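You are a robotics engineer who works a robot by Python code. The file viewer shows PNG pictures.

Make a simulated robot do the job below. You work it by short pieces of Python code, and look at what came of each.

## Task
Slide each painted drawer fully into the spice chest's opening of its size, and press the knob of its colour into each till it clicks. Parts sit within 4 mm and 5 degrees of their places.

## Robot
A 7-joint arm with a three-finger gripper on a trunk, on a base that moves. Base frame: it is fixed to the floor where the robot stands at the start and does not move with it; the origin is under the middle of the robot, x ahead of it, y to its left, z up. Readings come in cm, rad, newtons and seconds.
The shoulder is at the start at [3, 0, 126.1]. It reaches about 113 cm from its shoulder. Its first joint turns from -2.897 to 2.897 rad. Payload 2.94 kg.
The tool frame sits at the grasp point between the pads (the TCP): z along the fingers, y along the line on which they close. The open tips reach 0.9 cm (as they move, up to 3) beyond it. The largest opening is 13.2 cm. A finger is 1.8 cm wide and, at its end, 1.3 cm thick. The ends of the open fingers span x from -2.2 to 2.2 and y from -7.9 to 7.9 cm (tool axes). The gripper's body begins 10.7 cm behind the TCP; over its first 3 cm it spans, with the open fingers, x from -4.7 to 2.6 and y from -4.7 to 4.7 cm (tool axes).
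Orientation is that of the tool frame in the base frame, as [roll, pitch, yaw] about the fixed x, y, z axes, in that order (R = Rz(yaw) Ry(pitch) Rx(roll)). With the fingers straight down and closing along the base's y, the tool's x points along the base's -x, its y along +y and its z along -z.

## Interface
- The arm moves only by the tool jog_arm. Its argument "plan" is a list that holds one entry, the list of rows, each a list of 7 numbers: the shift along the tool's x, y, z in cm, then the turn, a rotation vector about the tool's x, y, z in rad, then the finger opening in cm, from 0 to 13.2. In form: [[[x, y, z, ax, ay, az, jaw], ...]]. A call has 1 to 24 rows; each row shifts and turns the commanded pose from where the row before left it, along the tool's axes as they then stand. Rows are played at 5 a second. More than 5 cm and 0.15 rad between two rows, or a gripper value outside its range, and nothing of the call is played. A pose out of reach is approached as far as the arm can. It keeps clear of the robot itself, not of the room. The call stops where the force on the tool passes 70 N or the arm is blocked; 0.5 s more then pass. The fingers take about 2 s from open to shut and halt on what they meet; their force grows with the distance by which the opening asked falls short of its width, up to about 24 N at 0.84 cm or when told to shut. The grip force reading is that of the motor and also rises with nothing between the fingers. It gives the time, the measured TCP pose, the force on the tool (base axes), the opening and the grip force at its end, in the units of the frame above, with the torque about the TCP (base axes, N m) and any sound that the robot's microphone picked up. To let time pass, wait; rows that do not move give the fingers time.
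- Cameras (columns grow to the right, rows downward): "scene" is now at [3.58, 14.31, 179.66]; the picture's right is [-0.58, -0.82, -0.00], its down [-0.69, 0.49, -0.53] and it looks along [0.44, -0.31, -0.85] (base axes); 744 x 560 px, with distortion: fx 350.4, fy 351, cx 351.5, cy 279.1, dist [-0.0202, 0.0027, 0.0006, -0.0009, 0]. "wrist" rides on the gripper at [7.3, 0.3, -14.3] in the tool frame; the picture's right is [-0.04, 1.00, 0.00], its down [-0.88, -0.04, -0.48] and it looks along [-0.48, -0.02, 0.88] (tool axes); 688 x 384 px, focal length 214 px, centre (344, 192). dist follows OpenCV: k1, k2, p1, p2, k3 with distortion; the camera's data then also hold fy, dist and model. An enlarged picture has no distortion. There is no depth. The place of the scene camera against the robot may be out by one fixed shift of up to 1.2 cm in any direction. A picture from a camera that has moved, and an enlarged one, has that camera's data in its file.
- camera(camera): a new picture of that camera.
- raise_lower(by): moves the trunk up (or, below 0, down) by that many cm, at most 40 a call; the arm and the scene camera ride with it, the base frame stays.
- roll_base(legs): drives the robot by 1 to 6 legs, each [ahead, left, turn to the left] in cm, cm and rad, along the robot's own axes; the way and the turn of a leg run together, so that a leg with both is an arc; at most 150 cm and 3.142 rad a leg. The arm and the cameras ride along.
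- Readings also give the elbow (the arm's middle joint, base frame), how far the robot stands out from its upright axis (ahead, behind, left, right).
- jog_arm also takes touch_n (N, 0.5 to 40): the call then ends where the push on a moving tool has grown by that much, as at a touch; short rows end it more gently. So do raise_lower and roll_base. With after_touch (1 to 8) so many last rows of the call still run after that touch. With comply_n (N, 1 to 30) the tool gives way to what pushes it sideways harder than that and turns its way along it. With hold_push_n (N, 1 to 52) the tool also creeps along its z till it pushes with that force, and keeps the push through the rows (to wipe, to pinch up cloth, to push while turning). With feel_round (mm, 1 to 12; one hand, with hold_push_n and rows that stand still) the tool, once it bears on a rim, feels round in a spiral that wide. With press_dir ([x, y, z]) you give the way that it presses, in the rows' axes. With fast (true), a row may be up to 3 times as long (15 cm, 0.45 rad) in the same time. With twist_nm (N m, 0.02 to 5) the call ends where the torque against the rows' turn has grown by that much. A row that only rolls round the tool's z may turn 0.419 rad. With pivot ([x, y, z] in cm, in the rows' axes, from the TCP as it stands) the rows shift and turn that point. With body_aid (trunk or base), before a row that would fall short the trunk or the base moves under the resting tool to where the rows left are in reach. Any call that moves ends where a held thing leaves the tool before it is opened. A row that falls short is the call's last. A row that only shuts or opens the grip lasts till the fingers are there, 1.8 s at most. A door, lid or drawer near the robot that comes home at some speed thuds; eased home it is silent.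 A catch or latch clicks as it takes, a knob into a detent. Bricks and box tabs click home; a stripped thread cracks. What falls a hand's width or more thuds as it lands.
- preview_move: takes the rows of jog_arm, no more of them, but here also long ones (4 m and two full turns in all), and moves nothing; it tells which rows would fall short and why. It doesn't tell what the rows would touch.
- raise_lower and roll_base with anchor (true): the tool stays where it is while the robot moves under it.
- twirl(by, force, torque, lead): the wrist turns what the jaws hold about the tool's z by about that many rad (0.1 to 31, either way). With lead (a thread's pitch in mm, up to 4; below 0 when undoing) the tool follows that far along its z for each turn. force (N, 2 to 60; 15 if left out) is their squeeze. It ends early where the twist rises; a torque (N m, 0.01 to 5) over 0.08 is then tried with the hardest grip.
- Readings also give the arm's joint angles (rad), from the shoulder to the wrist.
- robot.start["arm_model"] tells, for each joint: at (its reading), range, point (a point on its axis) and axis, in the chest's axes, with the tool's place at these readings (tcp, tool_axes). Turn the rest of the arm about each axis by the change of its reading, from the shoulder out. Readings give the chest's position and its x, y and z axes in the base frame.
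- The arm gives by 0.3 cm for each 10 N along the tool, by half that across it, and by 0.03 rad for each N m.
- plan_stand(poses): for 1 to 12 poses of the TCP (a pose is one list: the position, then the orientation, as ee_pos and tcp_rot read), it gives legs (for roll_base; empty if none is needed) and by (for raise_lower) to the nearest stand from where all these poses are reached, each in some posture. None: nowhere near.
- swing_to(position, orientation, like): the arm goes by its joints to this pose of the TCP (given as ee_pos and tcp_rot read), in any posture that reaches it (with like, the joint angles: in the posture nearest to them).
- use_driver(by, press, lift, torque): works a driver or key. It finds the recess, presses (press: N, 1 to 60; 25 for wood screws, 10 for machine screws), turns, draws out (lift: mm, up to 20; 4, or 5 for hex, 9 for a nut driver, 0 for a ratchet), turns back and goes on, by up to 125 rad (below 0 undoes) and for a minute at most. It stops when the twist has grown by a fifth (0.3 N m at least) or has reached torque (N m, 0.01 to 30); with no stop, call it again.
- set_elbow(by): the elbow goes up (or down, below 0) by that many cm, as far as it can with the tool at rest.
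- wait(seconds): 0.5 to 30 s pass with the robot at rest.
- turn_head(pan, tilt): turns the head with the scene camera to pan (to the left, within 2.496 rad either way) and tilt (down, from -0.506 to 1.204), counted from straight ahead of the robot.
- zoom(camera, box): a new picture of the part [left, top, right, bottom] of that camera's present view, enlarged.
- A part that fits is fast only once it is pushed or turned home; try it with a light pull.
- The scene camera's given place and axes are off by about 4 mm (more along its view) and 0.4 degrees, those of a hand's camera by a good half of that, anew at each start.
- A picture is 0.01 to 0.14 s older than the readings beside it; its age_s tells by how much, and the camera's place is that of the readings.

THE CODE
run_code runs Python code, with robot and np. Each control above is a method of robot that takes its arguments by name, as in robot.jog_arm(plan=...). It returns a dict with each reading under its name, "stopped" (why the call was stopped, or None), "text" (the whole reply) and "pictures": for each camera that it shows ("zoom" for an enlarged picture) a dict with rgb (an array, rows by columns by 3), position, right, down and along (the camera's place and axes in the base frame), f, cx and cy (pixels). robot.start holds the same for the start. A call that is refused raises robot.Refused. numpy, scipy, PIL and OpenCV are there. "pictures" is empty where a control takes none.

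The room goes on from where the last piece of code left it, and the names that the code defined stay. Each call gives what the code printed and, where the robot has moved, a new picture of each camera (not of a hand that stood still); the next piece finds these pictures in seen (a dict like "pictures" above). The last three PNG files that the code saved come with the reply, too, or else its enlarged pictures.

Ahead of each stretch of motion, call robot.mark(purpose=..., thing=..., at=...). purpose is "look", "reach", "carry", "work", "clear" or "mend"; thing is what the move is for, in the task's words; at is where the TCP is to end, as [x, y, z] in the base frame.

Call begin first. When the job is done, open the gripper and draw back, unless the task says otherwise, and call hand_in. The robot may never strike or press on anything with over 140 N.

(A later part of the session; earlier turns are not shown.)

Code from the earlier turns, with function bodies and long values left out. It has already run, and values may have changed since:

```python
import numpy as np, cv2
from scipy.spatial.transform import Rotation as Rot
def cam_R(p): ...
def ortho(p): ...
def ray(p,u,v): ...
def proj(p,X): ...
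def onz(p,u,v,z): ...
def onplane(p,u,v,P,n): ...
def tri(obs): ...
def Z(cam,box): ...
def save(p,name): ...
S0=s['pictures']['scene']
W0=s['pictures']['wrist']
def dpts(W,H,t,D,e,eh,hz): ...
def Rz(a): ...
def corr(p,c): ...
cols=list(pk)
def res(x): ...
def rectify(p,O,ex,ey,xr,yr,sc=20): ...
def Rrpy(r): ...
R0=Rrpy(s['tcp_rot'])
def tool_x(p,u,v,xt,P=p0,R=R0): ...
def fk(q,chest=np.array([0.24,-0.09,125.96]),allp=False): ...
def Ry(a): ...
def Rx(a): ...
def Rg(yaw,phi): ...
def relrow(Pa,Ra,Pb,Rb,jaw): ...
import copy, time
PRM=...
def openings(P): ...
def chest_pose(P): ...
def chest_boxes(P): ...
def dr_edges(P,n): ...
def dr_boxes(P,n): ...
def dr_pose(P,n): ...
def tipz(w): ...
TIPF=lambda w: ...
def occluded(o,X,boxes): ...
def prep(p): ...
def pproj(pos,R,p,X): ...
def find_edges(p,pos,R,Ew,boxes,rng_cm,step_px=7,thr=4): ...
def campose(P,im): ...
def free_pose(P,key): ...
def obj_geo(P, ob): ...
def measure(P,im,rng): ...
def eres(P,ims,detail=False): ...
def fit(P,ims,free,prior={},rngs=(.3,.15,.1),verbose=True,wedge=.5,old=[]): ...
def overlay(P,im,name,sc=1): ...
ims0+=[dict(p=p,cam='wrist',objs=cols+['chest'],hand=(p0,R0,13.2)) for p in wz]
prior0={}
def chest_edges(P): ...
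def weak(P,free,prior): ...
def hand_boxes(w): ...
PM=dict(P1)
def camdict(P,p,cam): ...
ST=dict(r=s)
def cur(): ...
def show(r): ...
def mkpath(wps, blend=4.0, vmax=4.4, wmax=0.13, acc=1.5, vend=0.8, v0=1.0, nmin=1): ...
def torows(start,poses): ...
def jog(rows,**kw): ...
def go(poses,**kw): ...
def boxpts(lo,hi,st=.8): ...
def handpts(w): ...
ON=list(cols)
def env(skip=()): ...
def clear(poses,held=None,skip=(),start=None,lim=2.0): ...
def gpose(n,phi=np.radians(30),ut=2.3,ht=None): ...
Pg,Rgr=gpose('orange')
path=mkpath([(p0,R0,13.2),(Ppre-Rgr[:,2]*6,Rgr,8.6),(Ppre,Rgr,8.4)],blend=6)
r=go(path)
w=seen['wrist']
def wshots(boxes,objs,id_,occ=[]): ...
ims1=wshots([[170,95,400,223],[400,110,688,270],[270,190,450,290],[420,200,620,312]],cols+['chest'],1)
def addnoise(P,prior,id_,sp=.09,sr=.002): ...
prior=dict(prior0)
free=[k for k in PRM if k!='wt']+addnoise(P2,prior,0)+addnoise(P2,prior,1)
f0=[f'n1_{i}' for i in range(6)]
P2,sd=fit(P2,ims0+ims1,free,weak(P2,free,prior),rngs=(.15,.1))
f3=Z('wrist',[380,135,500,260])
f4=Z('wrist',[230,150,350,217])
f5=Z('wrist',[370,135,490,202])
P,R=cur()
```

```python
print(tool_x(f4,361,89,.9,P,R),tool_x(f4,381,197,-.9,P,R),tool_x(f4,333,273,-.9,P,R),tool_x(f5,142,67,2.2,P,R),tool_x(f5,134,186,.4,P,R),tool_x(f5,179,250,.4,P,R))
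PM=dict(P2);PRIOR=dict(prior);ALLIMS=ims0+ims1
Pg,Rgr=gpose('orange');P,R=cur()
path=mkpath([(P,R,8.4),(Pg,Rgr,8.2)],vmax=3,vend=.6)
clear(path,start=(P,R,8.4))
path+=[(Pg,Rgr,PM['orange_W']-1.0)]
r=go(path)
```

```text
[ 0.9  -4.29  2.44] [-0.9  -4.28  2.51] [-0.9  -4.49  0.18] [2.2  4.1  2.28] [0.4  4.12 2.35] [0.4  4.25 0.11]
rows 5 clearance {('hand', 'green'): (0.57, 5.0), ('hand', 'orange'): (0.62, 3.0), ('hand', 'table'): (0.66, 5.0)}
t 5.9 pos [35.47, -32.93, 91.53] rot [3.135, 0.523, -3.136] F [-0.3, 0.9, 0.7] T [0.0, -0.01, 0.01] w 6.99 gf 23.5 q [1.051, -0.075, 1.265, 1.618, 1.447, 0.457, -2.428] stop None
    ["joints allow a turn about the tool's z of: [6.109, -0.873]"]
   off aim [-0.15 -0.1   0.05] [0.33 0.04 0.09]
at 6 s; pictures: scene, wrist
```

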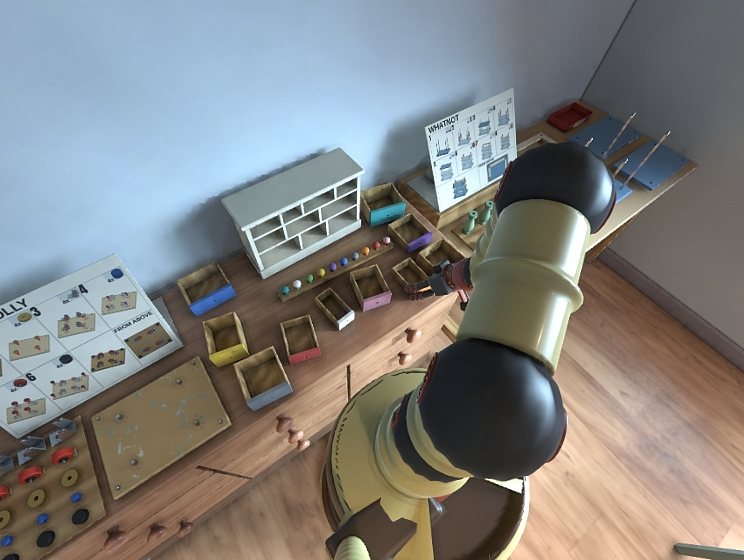

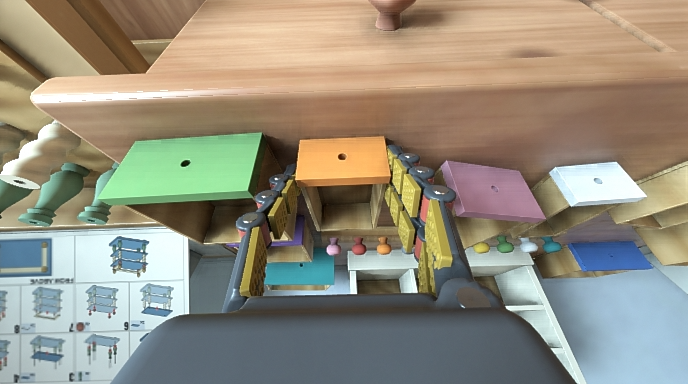

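```python
MOUNT=[]
def mount(p=None):
    P,R=cur();p=p or robot.camera(camera='wrist')['pictures']['wrist']
    MOUNT.append(np.r_[R.T@(p['position']-P),Rot.from_matrix(ortho(p)@R).as_rotvec()]);return MOUNT[-1]
print(np.round(mount(seen['wrist']),3))
ID=[1]
def setpose(P,key,O,R):
    for i,v in enumerate(np.r_[O,Rot.from_matrix(R).as_rotvec()]): P[key+str(i)]=float(v)
    return [key+str(i) for i in range(6)]
def look(held=None,guess=None,others=None,boxes=None,rngs=(.4,.2,.1),name=None):
    # fits this reading's pose error (from the fixed things) and the held drawer's pose; returns both
    ID[0]+=1;i=ID[0];P=dict(PM);pr={};nk=addnoise(P,pr,i,.25,.005);key=f'h{i}_'
    objs=list(others if others is not None else ['chest']+ON)
    fr=list(nk)
    if held:
        objs=[(held,key)]+objs;hk=setpose(P,key,*guess);fr+=hk
        for j,k in enumerate(hk): pr[k]=(P[k],.5 if j<3 else .04)
    ims=wshots(boxes or [[230,120,460,248],[230,200,460,328],[60,130,330,281],[380,130,650,281]],objs,i)
    P,sd=fit(P,ims,fr,pr,rngs=rngs)
    print('  noise',np.round([P[k] for k in nk],3),'sd',np.round([sd[k] for k in nk],3),{str(o):sum(len(im['m'].get(o,[])) for im in ims) for o in objs})
    # true tool pose as the picture tells it
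    Pm,Rm=cur();p=ims[0]['p'];pos,Rc=campose(P,ims[0]);pos0,Rc0=campose(PM,dict(p=p,cam='wrist'))
    mt=np.r_[Rm.T@(p['position']-Pm),Rot.from_matrix(ortho(p)@Rm).as_rotvec()];MOUNT.append(mt);m=np.mean(MOUNT,0)
    c=np.array([PM[f'cw{j}'] for j in range(6)]);Rct=Rot.from_rotvec(m[3:]).as_matrix()
    ct=m[:3]+Rct.T@c[3:];Rct=Rot.from_rotvec(c[:3]).as_matrix()@Rct
    Rt=Rc.T@Rct;Pt=pos-Rt@ct
    print('  tool by picture - reading',Pt-Pm,np.degrees(Rot.from_matrix(Rt@Rm.T).as_rotvec()))
    out=dict(P=P,ims=ims,Pt=Pt,Rt=Rt,sd=sd,key=key,id=i)
    if held:
        O,Rd=free_pose(P,key);out.update(O=O,Rd=Rd,T=(Rt.T@(O-Pt),Rt.T@Rd))
        print('  drawer',O,np.degrees(Rot.from_matrix(Rd).as_rotvec()),'sd',np.round([sd[k] for k in hk],3),'in tool',out['T'][0],np.degrees(Rot.from_matrix(Rg(0,np.radians(30))@out['T'][1]).as_rotvec()))
    if name: overlay(P,ims[0],name+'a.png',1.3);overlay(P,ims[1],name+'b.png',1.3)
    return out
ON.remove('orange')
L=look('orange',dr_pose(PM,'orange'),name='o')
LOOKS=[L]
def slot(n,depth,up=.25,tilt=0):
    # drawer pose with its rear 'depth' cm inside the face
    O,R=chest_pose(PM);a,b,z0,z1=openings(PM)[n]
    Rd=R@Ry(tilt);rear=O+R@np.array([depth,(a+b)/2,z0+up])
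    return rear-Rd@np.array([PM['D'],0,0]),Rd
def toolfor(T,O,Rd):
    R=Rd@T[1].T;return O-R@T[0],R
def heldpts(n,T):
    return boxpts((0,-PM[n+'_W']/2,0),(PM['D'],PM[n+'_W']/2,PM[n+'_H']))@T[1].T+T[0],PM[n+'_W']
T=L['T'];P,R=cur();j=ST['jaw']
Pi,Ri=toolfor(T,*slot('orange',-1.5))
path=mkpath([(P,R,j),(P+[0,0,9],R,j,5),(Pi-[7,0,0],Ri,j,6),(Pi,Ri,j)])
clear(path,held=heldpts('orange',T),start=(P,R,j));print(Pi)
```

```text
[  7.29   0.3  -14.28   0.38   0.4   -1.58]
n 1216 med 0.71 in 0.83
  noise [-0.    0.    0.    0.01  0.11 -0.02] sd [0.   0.   0.   0.01 0.01 0.01] {"('orange', 'h2_')": 288, 'chest': 0, 'blue': 153, 'yellow': 9, 'grey': 0, 'red': 24, 'white': 186, 'pink': 119, 'green': 269, 'purple': 146, 'teal': 22}
  tool by picture - reading [ 0.04 -0.02  0.1 ] [-0.11  0.01 -0.05]
  drawer [ 34.78 -33.12  87.45] [-0.19 -0.04  0.05] sd [0.02 0.01 0.01 0.   0.   0.  ] in tool [ 2.73 -0.17  3.25] [-0.4  -0.09 -0.41]
rows 11 clearance {('hand', 'table'): (0.57, 0.0), ('hand', 'green'): (1.12, 0.0), ('held', 'table'): (-0.13, 0.0), ('held', 'ctop'): (0.96, 11.0), ('held', 'chest'): (1.5, 11.0)}
[ 55.38 -27.87 110.11]
at 6 s; pictures: oa.png, ob.png
```

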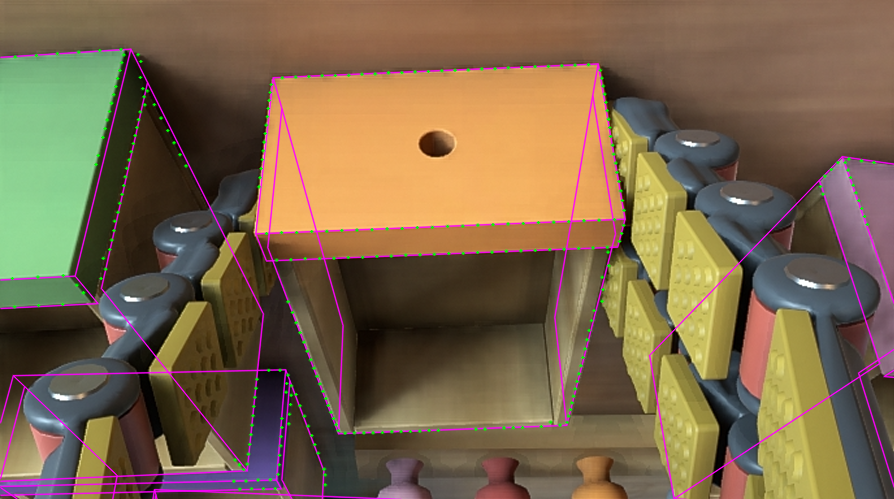

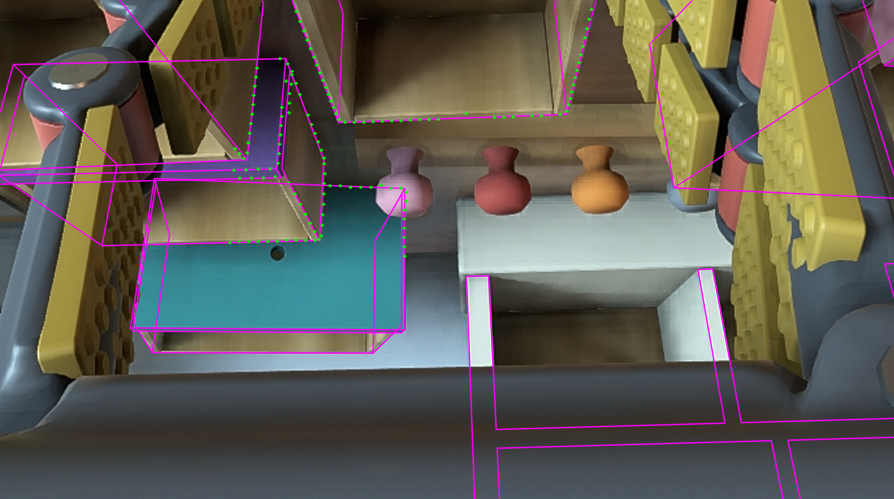

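```python
def hand_boxes(w):
    tz=tipz(w)+.1;y=w/2-.05
    B=[((-2.3,y,tz-8.8),(2.3,y+2.0,tz)),((-1.0,-y-2.1,tz-8.8),(1.0,-y,tz)),((-4.9,-12,-14),(2.6,12,-10.85))]
    for f in np.linspace(0,1,5):
        yy=(y+1)*(1-f)+3.3*f;zz=(tz-8.1)*(1-f)+(-11.2)*f
        B+=[((-2.3,yy-1.0,zz-.9),(2.3,yy+1.1,zz+.9)),((-1.0,-yy-1.1,zz-.9),(1.0,-yy+1.0,zz+.9))]
    return B
robot.mark(purpose='carry',thing='orange drawer',at=[float(v) for v in Pi])
r=go(path)
P,R=cur();L=look('orange',(P+R@T[0],R@T[1]),name='o');LOOKS.append(L)
```

```text
t 8.6 pos [55.38, -27.78, 110.16] rot [3.14, 0.52, -3.136] F [-0.3, -0.8, -0.8] T [0.01, 0.01, 0.0] w 6.99 gf 24.1 q [0.621, 0.065, 0.6, 1.801, 0.913, 0.379, -1.44] stop None
    ["joints allow a turn about the tool's z of: [4.538, -1.92]"]
   off aim [0.   0.09 0.05] [-0.32  0.12  0.11]
n 1013 med 0.38 in 0.93
  noise [ 0.    0.    0.   -0.23  0.17 -0.05] sd [0.   0.   0.   0.02 0.03 0.01] {"('orange', 'h3_')": 303, 'chest': 498, 'blue': 48, 'yellow': 0, 'grey': 0, 'red': 0, 'white': 0, 'pink': 0, 'green': 0, 'purple': 0, 'teal': 164}
  tool by picture - reading [-0.02 -0.12  0.05] [-0.13  0.    0.01]
  drawer [ 54.56 -28.02 105.99] [-0.13  0.14  0.49] sd [0.02 0.01 0.02 0.   0.   0.  ] in tool [ 2.8  -0.11  3.26] [-0.08 -0.07  0.11]
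at 9 s; pictures: scene, wrist, oa.png, ob.png
```

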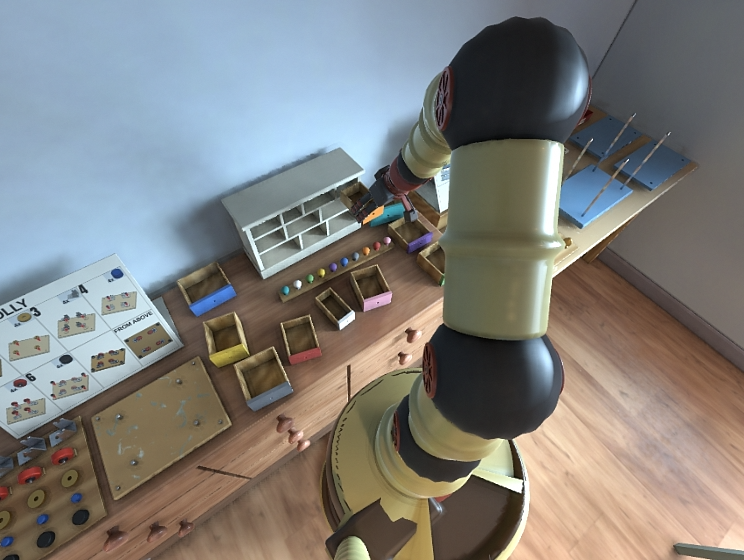

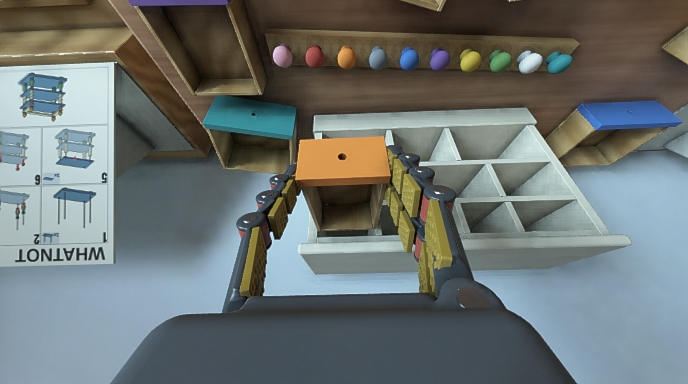

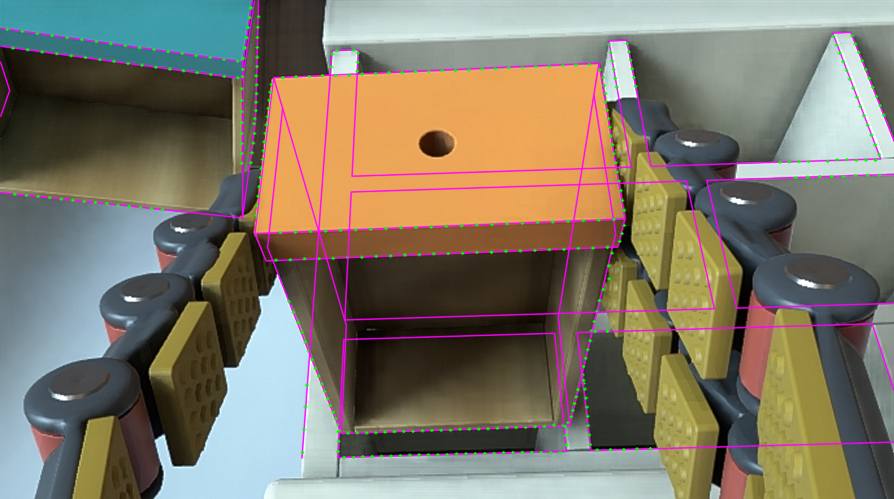

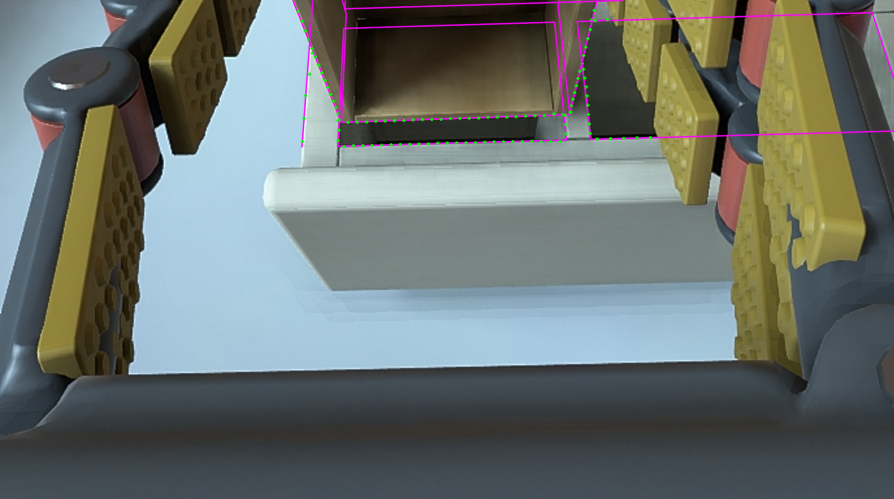

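```python
def globalfit(looks,extra_fix=()):
    global PM
    P=dict(PM);pr=dict(PRIOR);ims=list(ALLIMS);free=[k for k in PRM if k!='wt']+[f'n{i}_{j}' for i in(0,1) for j in range(6)]
    for L in looks:
        for k,v in L['P'].items():
            if k.startswith(f"n{L['id']}_") or k.startswith(L['key']):
                P[k]=v;free.append(k)
        addnoise(P,pr,L['id']);ims+=L['ims']
    free=[k for k in free if k not in extra_fix]
    P,sd=fit(P,ims,free,weak(P,free,pr),rngs=(.12,.1))
    return P,sd
PRIOR['cw3']=(.09,.06)
t0=time.time();P3,sd=globalfit(LOOKS);print(time.time()-t0)
print({k:round(float(v),3) for k,v in P3.items()})
PM=P3
def relslot(n,O,Rd,P=None):
    P=P or PM;Oc,Rc=chest_pose(P);a,b,z0,z1=openings(P)[n]
    rear=Rc.T@(O+Rd@[P['D'],0,0]-Oc)-[0,(a+b)/2,z0];fr=Rc.T@(O-Oc)-[0,(a+b)/2,z0]
    print('  rear',rear,'front',fr,'ang',np.degrees(Rot.from_matrix(Rc.T@Rd).as_rotvec()),'play',round(a-b-P[n+'_W'],2),round(z1-z0-P[n+'_H'],2));return rear,fr
relslot('orange',*free_pose(PM,L['key']))
L=look('orange',free_pose(PM,L['key']));relslot('orange',L['O'],L['Rd'])
```

```text
n 9026 med 0.41 in 0.92
31.47237229347229
{'zt': 87.434, 'cx': 67.314, 'cy': 2.682, 'cz': 91.475, 'cyaw': -0.0, 'Wi': 34.053, 'ts': 1.16, 'td': 0.774, 'h0': 6.978, 'h1': 5.615, 'h2': 4.219, 'b1': 12.853, 'b2': 22.451, 'm1': 8.837, 'm2': 20.44, 't1': 8.63, 't2': 15.239, 't3': 26.032, 'ft': 0.937, 'D': 11.071, 'eh': 0.318, 'wt': 0.4, 'blue_x': 66.542, 'blue_y': 19.618, 'blue_a': 0.007, 'blue_W': 12.581, 'blue_H': 5.44, 'yellow_x': 47.908, 'yellow_y': 22.638, 'yellow_a': -0.216, 'yellow_W': 8.474, 'yellow_H': 6.838, 'grey_x': 32.609, 'grey_y': 18.674, 'grey_a': -0.121, 'grey_W': 10.494, 'grey_H': 6.823, 'red_x': 37.235, 'red_y': 6.366, 'red_a': -0.285, 'red_W': 8.292, 'red_H': 4.029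, 'white_x': 39.649, 'white_y': -8.644, 'white_a': 0.103, 'white_W': 5.484, 'white_H': 4.022, 'pink_x': 39.264, 'pink_y': -18.932, 'pink_a': -0.251, 'pink_W': 8.488, 'pink_H': 5.432, 'orange_x': 34.807, 'orange_y': -32.618, 'orange_a': 0.01, 'orange_W': 6.909, 'orange_H': 4.023, 'green_x': 34.11, 'green_y': -44.34, 'green_a': 0.032, 'green_W': 10.503, 'green_H': 5.429, 'purple_x': 48.987, 'purple_y': -43.641, 'purple_a': -0.027, 'purple_W': 9.754, 'purple_H': 4.034, 'teal_x': 63.656, 'teal_y': -41.693, 'teal_a': -0.236, 'teal_W': 12.543, 'teal_H': 6.842, 'cs0': -0.005, 'cw0': 0.003, 'cs1': 0.005, 'cw1': -0.0, 'cs2': 0.006, 'cw2': 0.005, 'cs3': -0.297, 'cw3': 0.076, 'cs4': 0.597, 'cw4': 0.179, 'cs5': 0.363, 'cw5': 0.048, 'n0_0': -0.0, 'n0_1': -0.001, 'n0_2': -0.0, 'n0_3': 0.049, 'n0_4': -0.021, 'n0_5': 0.027, 'n1_0': 0.0, 'n1_1': 0.0, 'n1_2': 0.0, 'n1_3': -0.006, 'n1_4': -0.048, 'n1_5': -0.001, 'n2_0': -0.0, 'n2_1': 0.0, 'n2_2': 0.001, 'n2_3': 0.03, 'n2_4': 0.021, 'n2_5': 0.009, 'h2_0': 34.832, 'h2_1': -32.926, 'h2_2': 87.443, 'h2_3': -0.0, 'h2_4': -0.0, 'h2_5': 0.008, 'n3_0': 0.001, 'n3_1': 0.001, 'n3_2': 0.001, 'n3_3': -0.104, 'n3_4': 0.067, 'n3_5': -0.03, 'h3_0': 54.649, 'h3_1': -27.757, 'h3_2': 105.949, 'h3_3': -0.0, 'h3_4': 0.002, 'h3_5': 0.014}
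  rear [-1.59  0.14  0.31] front [-12.66  -0.01   0.33] ang [-0.    0.13  0.79] play 0.34 0.2
n 984 med 0.35 in 0.96
  noise [ 0.    0.    0.   -0.11  0.07 -0.03] sd [0.   0.   0.   0.02 0.03 0.01] {"('orange', 'h4_')": 279, 'chest': 501, 'blue': 43, 'yellow': 0, 'grey': 0, 'red': 0, 'white': 0, 'pink': 0, 'green': 0, 'purple': 0, 'teal': 161}
  tool by picture - reading [-0.03 -0.03 -0.01] [-0.07 -0.01  0.  ]
  drawer [ 54.65 -27.76 105.95] [0.01 0.13 0.79] sd [0.02 0.01 0.02 0.   0.   0.  ] in tool [2.69 0.05 3.3 ] [ 0.   -0.07  0.42]
  rear [-1.59  0.14  0.31] front [-12.66  -0.01   0.33] ang [0.01 0.13 0.8 ] play 0.34 0.2
at 9 s; pictures: 065_zoom.png, 066_zoom.png, 067_zoom.png
```

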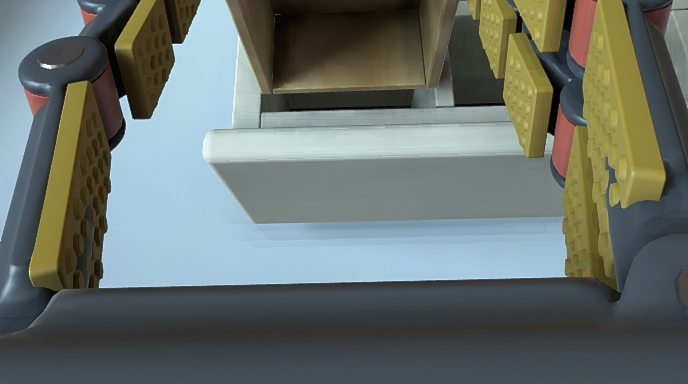

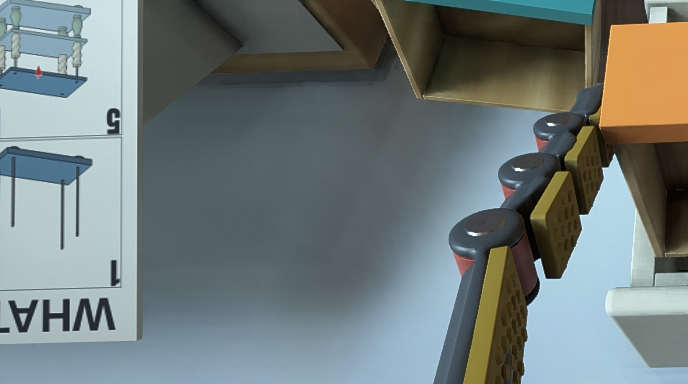

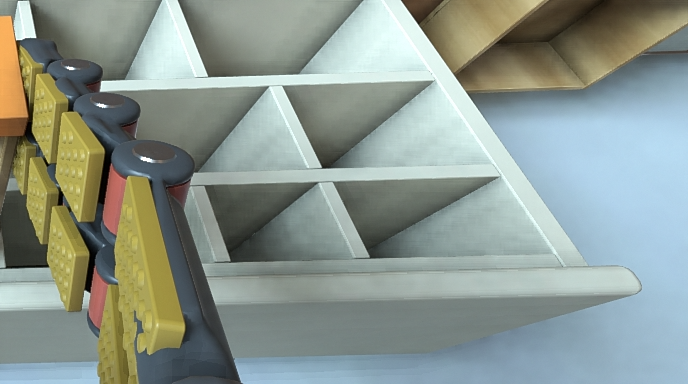

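```python
def lead(w): return np.array([-2.2,w/2+.65,tipz(w)])
def insert_plan(n,L,up=.24,tilt=0):
    T=L['T'];j=ST['jaw'];W=PM[n+'_W']
    uf=(T[1].T@(lead(W)-T[0]))[0];dep=PM['D']-uf-.45
    wps=[(L['Pt'],L['Rt'],j),(*toolfor(T,*slot(n,-.5,up,tilt)),j,.3),(*toolfor(T,*slot(n,2.5,up,tilt*.8)),j,.5),(*toolfor(T,*slot(n,dep-1.5,up*.8)),j,.5),(*toolfor(T,*slot(n,dep,.08)),j)]
    path=mkpath(wps,vmax=.9,v0=.5,vend=.4,acc=.4)
    return path,dep
def gorel(start,poses,**kw):
    rows=torows(start,poses);r=jog(rows,**kw);return r
path,dep=insert_plan('orange',L);print(dep)
clear(path,start=(L['Pt'],L['Rt'],7.0),held=(np.array([[0,0,-20.]]),6.9))
robot.mark(purpose='carry',thing='orange drawer',at=[float(v) for v in path[-1][0]])
r=gorel((L['Pt'],L['Rt']),path,touch_n=8)
print(path[-1][0])
P,R=cur();T=L['T'];L2=look('orange',(P+R@T[0],R@T[1]),name='o');relslot('orange',L2['O'],L2['Rd'])
```

```text
6.616418501920661
rows 11 clearance {('hand', 'chest'): (0.44, 11.0), ('hand', 'ctop'): (0.75, 11.0)}
t 12.3 pos [63.62, -27.67, 109.83] rot [3.133, 0.526, 3.132] F [-1.5, 2.0, -0.4] T [0.04, 0.02, 0.1] w 6.99 gf 24.0 q [0.536, 0.241, 0.501, 1.669, 0.799, 0.37, -1.229] stop None
    ["joints allow a turn about the tool's z of: [4.363, -1.92]"]
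[ 63.54 -27.8  109.9 ]
n 671 med 0.4 in 0.97
  noise [-0.    0.   -0.   -0.    0.05  0.1 ] sd [0.   0.   0.   0.02 0.02 0.01] {"('orange', 'h5_')": 184, 'chest': 412, 'blue': 0, 'yellow': 0, 'grey': 0, 'red': 0, 'white': 0, 'pink': 0, 'green': 0, 'purple': 0, 'teal': 75}
  tool by picture - reading [-0.03 -0.13  0.04] [-0.05  0.02 -0.09]
  drawer [ 62.84 -27.75 105.72] [ 0.08 -0.43 -0.36] sd [0.02 0.01 0.02 0.   0.   0.01] in tool [2.73 0.03 3.22] [-0.29 -0.31  0.03]
  rear [ 6.61 -0.07  0.19] front [-4.46  0.    0.1 ] ang [ 0.08 -0.43 -0.35] play 0.34 0.2
at 12 s; pictures: scene, wrist, oa.png, ob.png
```

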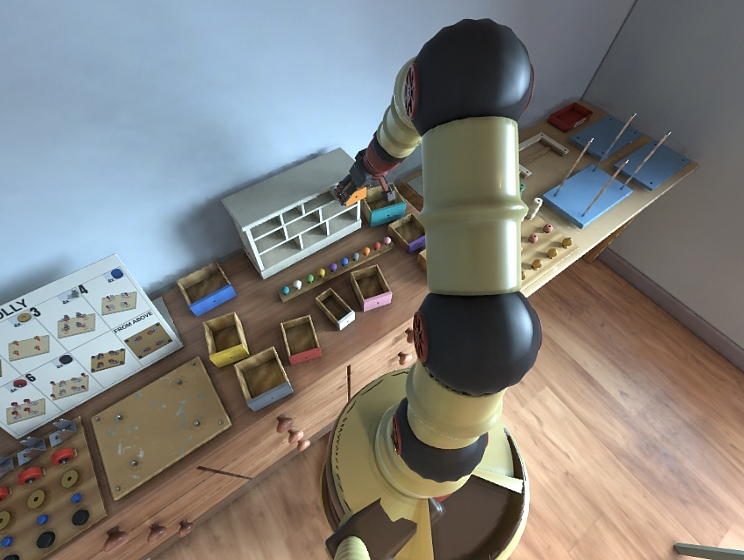

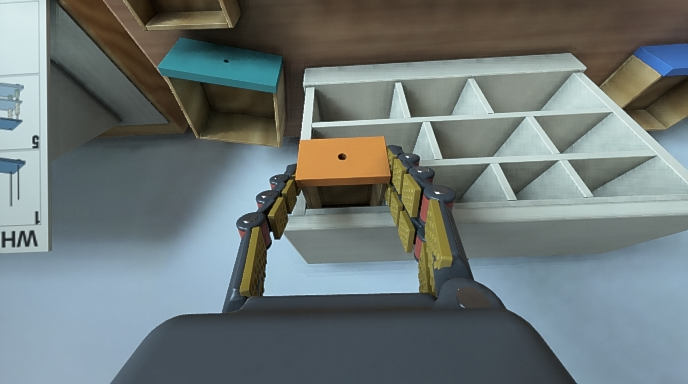

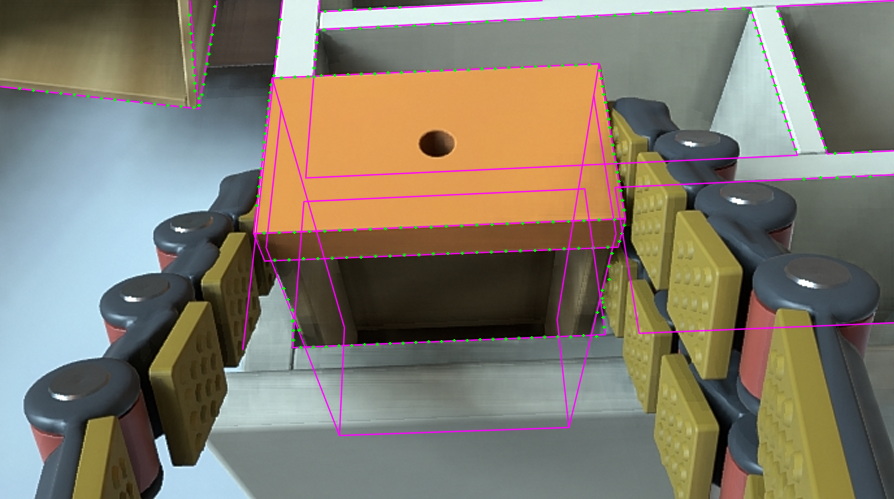

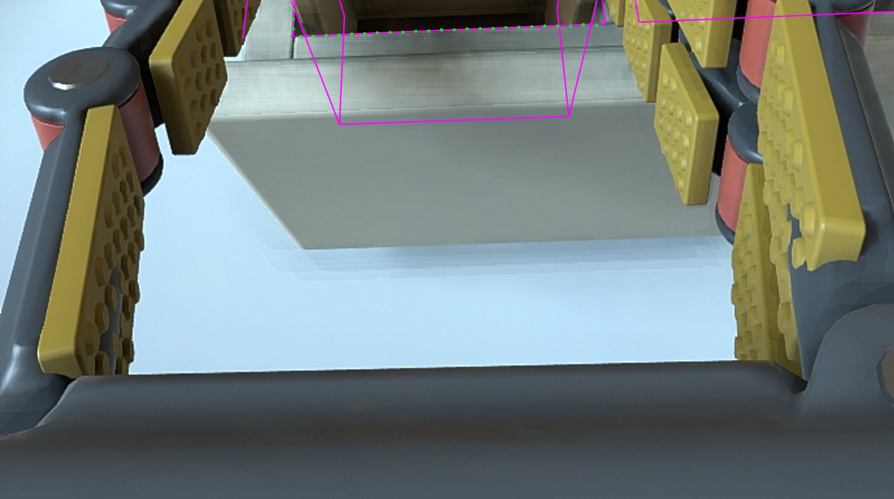

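```python
def push_plan(n,Pt,Rt,out,over=.3):
    # out: how far the front stands before the face
    Oc,Rc=chest_pose(PM);a,b,z0,z1=openings(PM)[n];W=PM[n+'_W'];H=PM[n+'_H'];yc=(a+b)/2
    j1=min(13.2,W+.9);j2=max(1.4,j1-5);Rp=Rg(PM['cyaw'],np.radians(30))
    hc=2.0 if H<4.5 else (2.6 if H<6 else 3.4)
    def tl(x,j,y=None,R=Rp):
        return Oc+Rc@np.array([x,yc if y is None else y,z0+hc])-R@lead(j)
    B=tl(-out-.9,j1,yc+j1/2+.65)
    seg1=[(Pt,Rt,j1)]+mkpath([(Pt,Rt,j1),(B,Rp,j1)],vmax=2.5,v0=1.2,vend=1.2)
    C=tl(-out-.9,j2)
    for f,fj in((.15,.5),(.45,.9),(.8,1),(1,1)):
        seg1.append((B*(1-f)+C*f-Rc[:,0]*.5*np.sin(np.pi*f),Rp,j1+(j2-j1)*fj))
    xs=list(np.linspace(-out-.9,-.5,int(np.ceil((out+.4)/.5))+1)[1:])+list(np.arange(-.28,over+.01,.145))
    seg2=[(tl(x,j2),Rp,j2) for x in xs]
    return seg1,seg2
seg1,seg2=push_plan('orange',L2['Pt'],L2['Rt'],4.46)
clear(seg1+seg2)
robot.mark(purpose='work',thing='orange drawer',at=[float(v) for v in seg2[-1][0]])
r=gorel((L2['Pt'],L2['Rt']),seg1)
print(seg1[-1][0])
```

```text
rows 24 clearance {('hand', 'chest'): (-0.3, 23.0), ('hand', 'ctop'): (0.44, 23.0)}
t 15.2 pos [58.68, -29.81, 108.99] rot [-3.137, 0.519, 3.14] F [-0.3, 0.0, -0.1] T [0.01, -0.03, -0.01] w 2.78 gf 0.2 q [0.613, 0.154, 0.588, 1.707, 0.871, 0.377, -1.379] stop None
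    ["joints allow a turn about the tool's z of: [4.538, -1.92]"]
[ 58.63 -29.8  108.97]
at 15 s; pictures: scene, wrist
```

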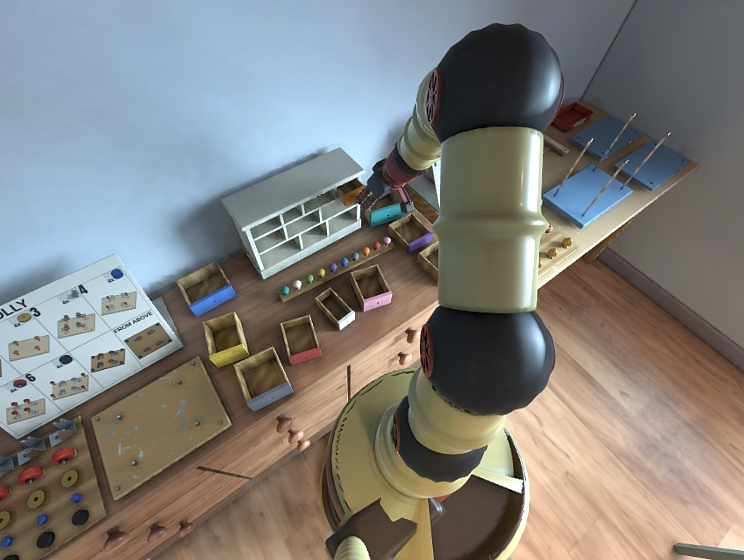

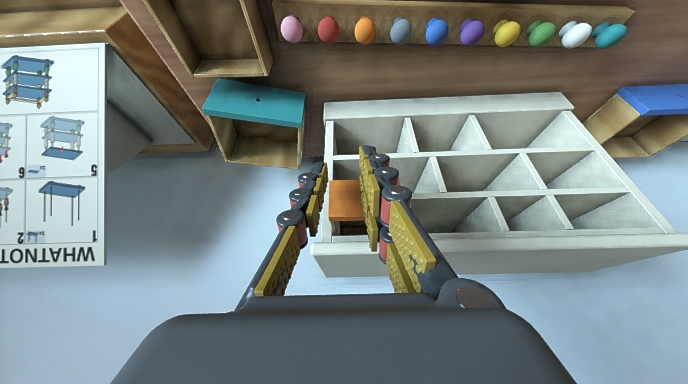

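```python
r=gorel(seg1[-1][:2],seg2,touch_n=6)
print(seg2[-1][0])
L3=look('orange',slot('orange',PM['D'],0),name='o');relslot('orange',L3['O'],L3['Rd'])
print('lead at',L3['Pt']+L3['Rt']@lead(2.8),PM['cx'])
```

```text
t 18.5 pos [63.74, -29.73, 108.88] rot [-3.141, 0.513, -3.139] F [-2.5, 0.4, 0.2] T [0.02, 0.05, 0.05] w 2.78 gf 0.1 q [0.56, 0.271, 0.51, 1.623, 0.761, 0.389, -1.225] stop stopped in row 14: the force on the tool changed by as much as was asked; the commanded pose now lies on the row's line, as far along as the tool got
    ["joints allow a turn about the tool's z of: [4.363, -1.92]", "stopped in row 14: the force on the tool changed by as much as was asked; the commanded pose now lies on the row's line, as far along as the tool got"]
[ 64.29 -29.8  108.97]
n 639 med 0.52 in 0.97
  noise [-0.    0.    0.   -0.04  0.1  -0.06] sd [0.   0.   0.   0.02 0.03 0.01] {"('orange', 'h6_')": 58, 'chest': 492, 'blue': 0, 'yellow': 0, 'grey': 0, 'red': 0, 'white': 0, 'pink': 0, 'green': 0, 'purple': 0, 'teal': 89}
  tool by picture - reading [-0.07  0.01  0.13] [-0.05  0.03 -0.04]
  drawer [ 66.71 -27.84 106.04] [0.13 2.07 0.16] sd [0.23 0.04 0.17 0.01 0.03 0.02] in tool [-1.19  1.88  4.07] [0.21 1.44 0.08]
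  rear [10.46 -0.06  0.02] front [-0.6  -0.09  0.42] ang [0.13 2.07 0.18] play 0.34 0.2
lead at [ 66.98 -27.66 107.62] 67.3140908424522
at 18 s; pictures: scene, wrist, oa.png, ob.png
```

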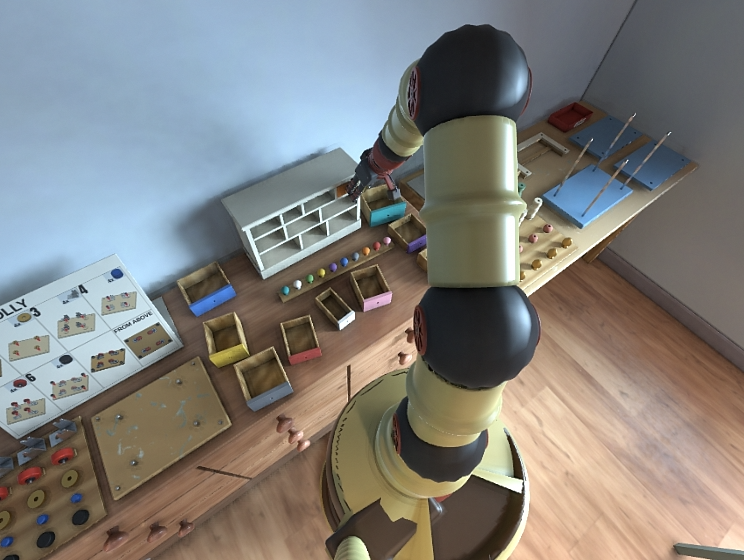

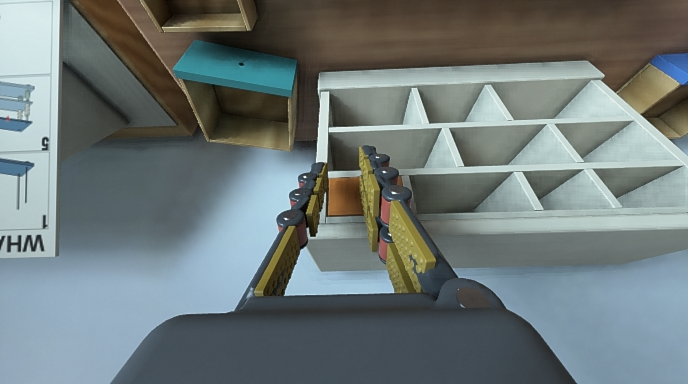

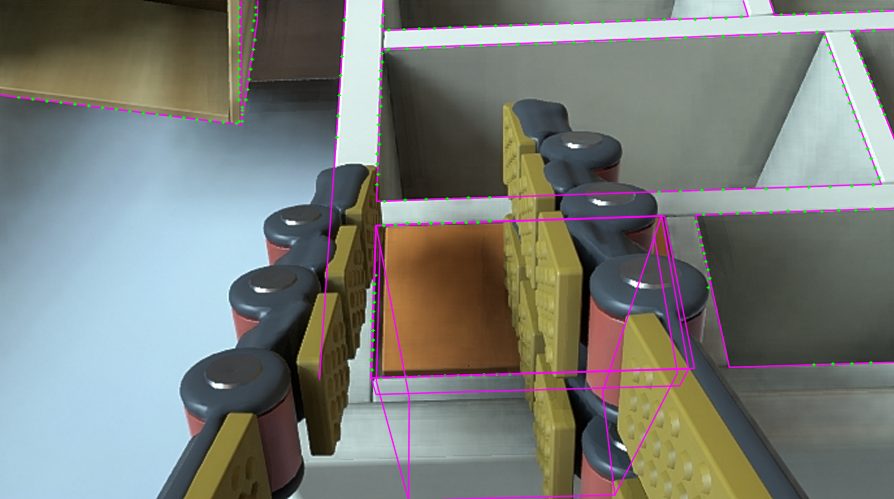

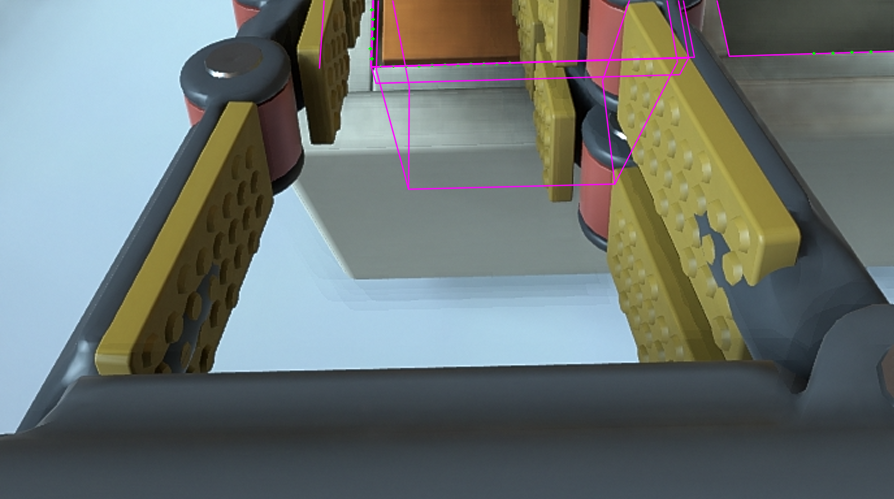

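```python
za=Z('wrist',[310,160,410,225]);zb=Z('scene',[322,170,378,212])
P=L3['P'];q=dict(L3['ims'][0]);q=dict(p=za,cam='wrist',id=L3['id'])
pos,Rc=campose(P,q);qq=dict(position=pos,right=Rc[0],down=Rc[1],along=Rc[2],f=za['f'],cx=za['cx'],cy=za['cy'],rgb=za['rgb'])
Oc,Rch=chest_pose(PM);a,b,z0,z1=openings(PM)['orange']
im=rectify(qq,Oc+Rch@[0,a,z1],-Rch[:,1],[0,0,-1],(-1.5,9),(-1.5,6),80)
for x in (0,a-b): cv2.line(im,(int((x+1.5)*80),0),(int((x+1.5)*80),30),(255,0,255),1)
for y in (0,z1-z0,z1-z0+PM['td']): cv2.line(im,(0,int((y+1.5)*80)),(40,int((y+1.5)*80)),(255,0,255),1)
save(im,'r1.png');save(zb,'r2.png')
```

```text
at 18 s; pictures: r1.png, r2.png
```

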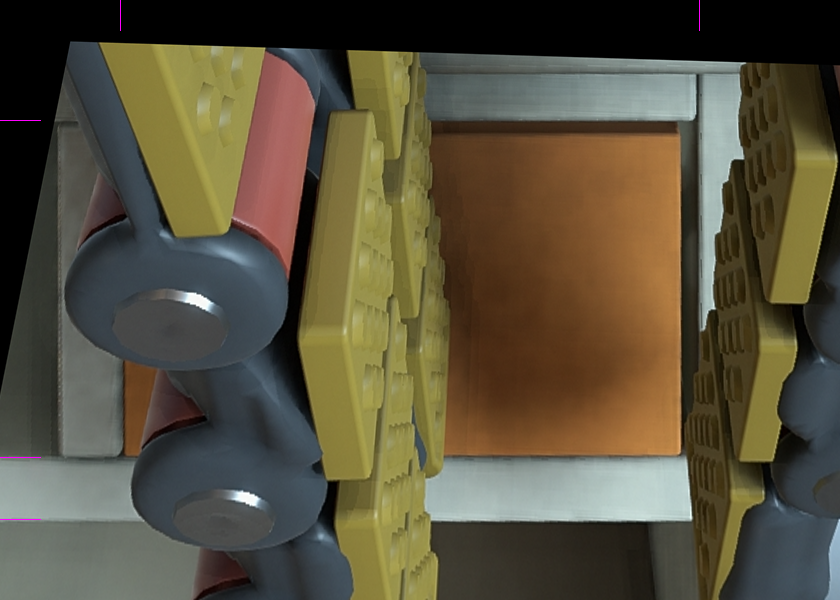

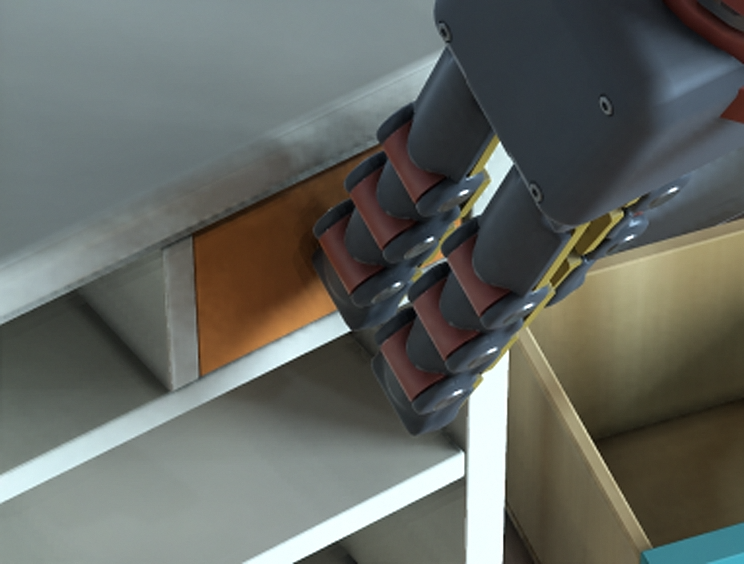

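```python
def lead(w): return np.array([-2.4,w/2+.65,tipz(w)+.25])
def gpose(n,phi=np.radians(30),ut=2.2,ht=None):
    O,Rd=dr_pose(PM,n);R=Rg(PM[n+'_a'],phi);H=PM[n+'_H']
    if ht is None: ht=1.8 if H<4.5 else (2.3 if H<6 else 3.0)
    tip=O+Rd@np.array([ut,0,ht])
    return tip-R[:,2]*tipz(PM[n+'_W']),R
DONE=['orange']
def okprev(path):
    rows=torows(cur(),path[:24]) if len(path)<=24 else torows(cur(),path[::-1][::2][::-1])
    t=robot.preview_move(plan=[rows])['text']
    if t!='every row is in reach': print(t)
    return t=='every row is in reach'
def pick_plan(n,via=(),marg=1.5,back=6,app=8):
    P,R=cur();Pg,Rgr=gpose(n);jo=min(13.2,PM[n+'_W']+marg)
    wps=[(P,R,ST['jaw']),(P+[-back,0,1],R,ST['jaw']+.2*(jo-ST['jaw']),4)]+[(np.array(v,float),Rgr,jo,8) for v in via]+[(Pg-Rgr[:,2]*app,Rgr,jo,3.5),(Pg,Rgr,jo)]
    path=mkpath(wps,vend=.5,acc=1.3)
    c=clear(path,start=(P,R,ST['jaw']))
    return path,Pg,Rgr
def pick(n,path,Pg,Rgr):
    assert okprev(path)
    robot.mark(purpose='reach',thing=n+' drawer',at=[float(v) for v in Pg])
    r=go(path+[(Pg,Rgr,PM[n+'_W']-1.0)])
    assert not r['stopped'] and abs(r['grip_width']-PM[n+'_W'])<.5
    ON.remove(n);L=look(n,dr_pose(PM,n));LOOKS.append(L);return L
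def carry_plan(n,L,via=(),lift=9,app=7,up=.24,tilt=0,rise=0,gap=1.5):
    T=L['T'];P,R=cur();j=ST['jaw'];Pi,Ri=toolfor(T,*slot(n,-gap,up,tilt))
    wps=[(P,R,j),(P+(np.array([0,0,lift]) if np.isscalar(lift) else np.array(lift)),R,j,5)]+[(np.array(v,float),Ri,j,8) for v in via]+[(Pi+[-app,0,rise],Ri,j,5),(Pi,Ri,j)]
    path=mkpath(wps,vend=.6);c=clear(path,held=heldpts(n,T),start=(P,R,j));return path,c
def carry(n,L,path):
    assert okprev(path)
    robot.mark(purpose='carry',thing=n+' drawer',at=[float(v) for v in path[-1][0]])
    r=go(path);assert not r['stopped']
    P,R=cur();T=L['T'];L=look(n,(P+R@T[0],R@T[1]),name='o');LOOKS.append(L);relslot(n,L['O'],L['Rd']);return L
n='green'
path,Pg,Rgr=pick_plan(n,via=[(36,-42,107)])
print(np.array([p[0] for p in path]))
```

```text
rows 15 clearance {('hand', 'chest'): (0.26, 0.0), ('hand', 'ctop'): (0.98, 0.0), ('hand', 'green'): (0.75, 15.0), ('hand', 'table'): (1.7, 15.0)}
[[ 62.81 -29.73 109.04]
 [ 60.66 -29.76 109.38]
 [ 57.33 -30.37 109.61]
 [ 53.56 -32.09 109.33]
 [ 49.96 -34.12 108.85]
 [ 46.36 -36.15 108.37]
 [ 42.75 -38.19 107.89]
 [ 39.2  -40.18 107.07]
 [ 35.9  -42.01 105.34]
 [ 33.43 -43.33 102.31]
 [ 32.14 -44.19  98.51]
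 [ 33.11 -44.37  95.28]
 [ 34.33 -44.33  93.16]
 [ 35.06 -44.31  91.9 ]
 [ 35.29 -44.3   91.49]]
at 18 s; pictures: none, as the robot has not moved
```

```python
L=pick(n,path,Pg,Rgr)
path,c=carry_plan(n,L)
assert all(v[0]>.5 for k,v in c.items() if k[1]!='table')
L=carry(n,L,path)
```

```text
t 22.7 pos [35.31, -44.34, 91.38] rot [-3.138, 0.532, -3.114] F [0.0, 0.3, 0.5] T [-0.11, 0.06, 0.01] w 10.59 gf 23.8 q [1.176, 0.208, 1.058, 1.45, 1.196, 0.531, -2.293] stop None
    ["joints allow a turn about the tool's z of: [5.585, -1.047]"]
   off aim [ 0.02 -0.04 -0.11] [-0.16 -0.49 -0.37]
n 900 med 0.4 in 0.89
  noise [ 0.    0.   -0.    0.03  0.01  0.01] sd [0.   0.   0.   0.02 0.01 0.01] {"('green', 'h7_')": 367, 'chest': 28, 'blue': 60, 'yellow': 0, 'grey': 0, 'red': 0, 'white': 31, 'pink': 179, 'purple': 146, 'teal': 89}
  tool by picture - reading [ 0.   -0.05  0.15] [-0.05  0.1   0.08]
  drawer [ 34.12 -44.4   87.44] [-0.01 -0.01  2.13] sd [0.01 0.01 0.01 0.   0.   0.  ] in tool [3.1  0.04 2.93] [0.22 0.37 0.57]
rows 15 clearance {('hand', 'table'): (1.06, 0.0), ('held', 'table'): (-0.15, 0.0), ('held', 'chest'): (1.5, 15.0)}
t 26.4 pos [55.98, -11.94, 103.63] rot [-3.134, 0.531, 3.137] F [-1.0, 0.4, -1.6] T [-0.03, 0.03, -0.01] w 10.59 gf 23.8 q [0.295, -0.143, 0.972, 1.778, 1.452, 0.138, -1.7] stop None
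    ["joints allow a turn about the tool's z of: [5.76, -2.269]"]
   off aim [0.05 0.44 0.07] [-0.16 -0.05  0.1 ]
n 1038 med 0.36 in 0.95
  noise [0.   0.   0.   0.01 0.08 0.02] sd [0.   0.   0.   0.01 0.02 0.01] {"('green', 'h8_')": 365, 'chest': 366, 'blue': 150, 'yellow': 0, 'grey': 0, 'red': 0, 'white': 0, 'pink': 0, 'purple': 0, 'teal': 157}
  tool by picture - reading [ 0.   -0.18 -0.04] [-0.08 -0.06 -0.07]
  drawer [ 54.83 -12.11  99.46] [-0.2  -0.17  0.09] sd [0.01 0.01 0.01 0.   0.   0.  ] in tool [3.09 0.03 2.97] [0.26 0.31 0.64]
  rear [-1.41  0.25  0.27] front [-12.48   0.23   0.23] ang [-0.2  -0.17  0.1 ] play 0.33 0.19
at 26 s; pictures: scene, wrist, oa.png, ob.png
```

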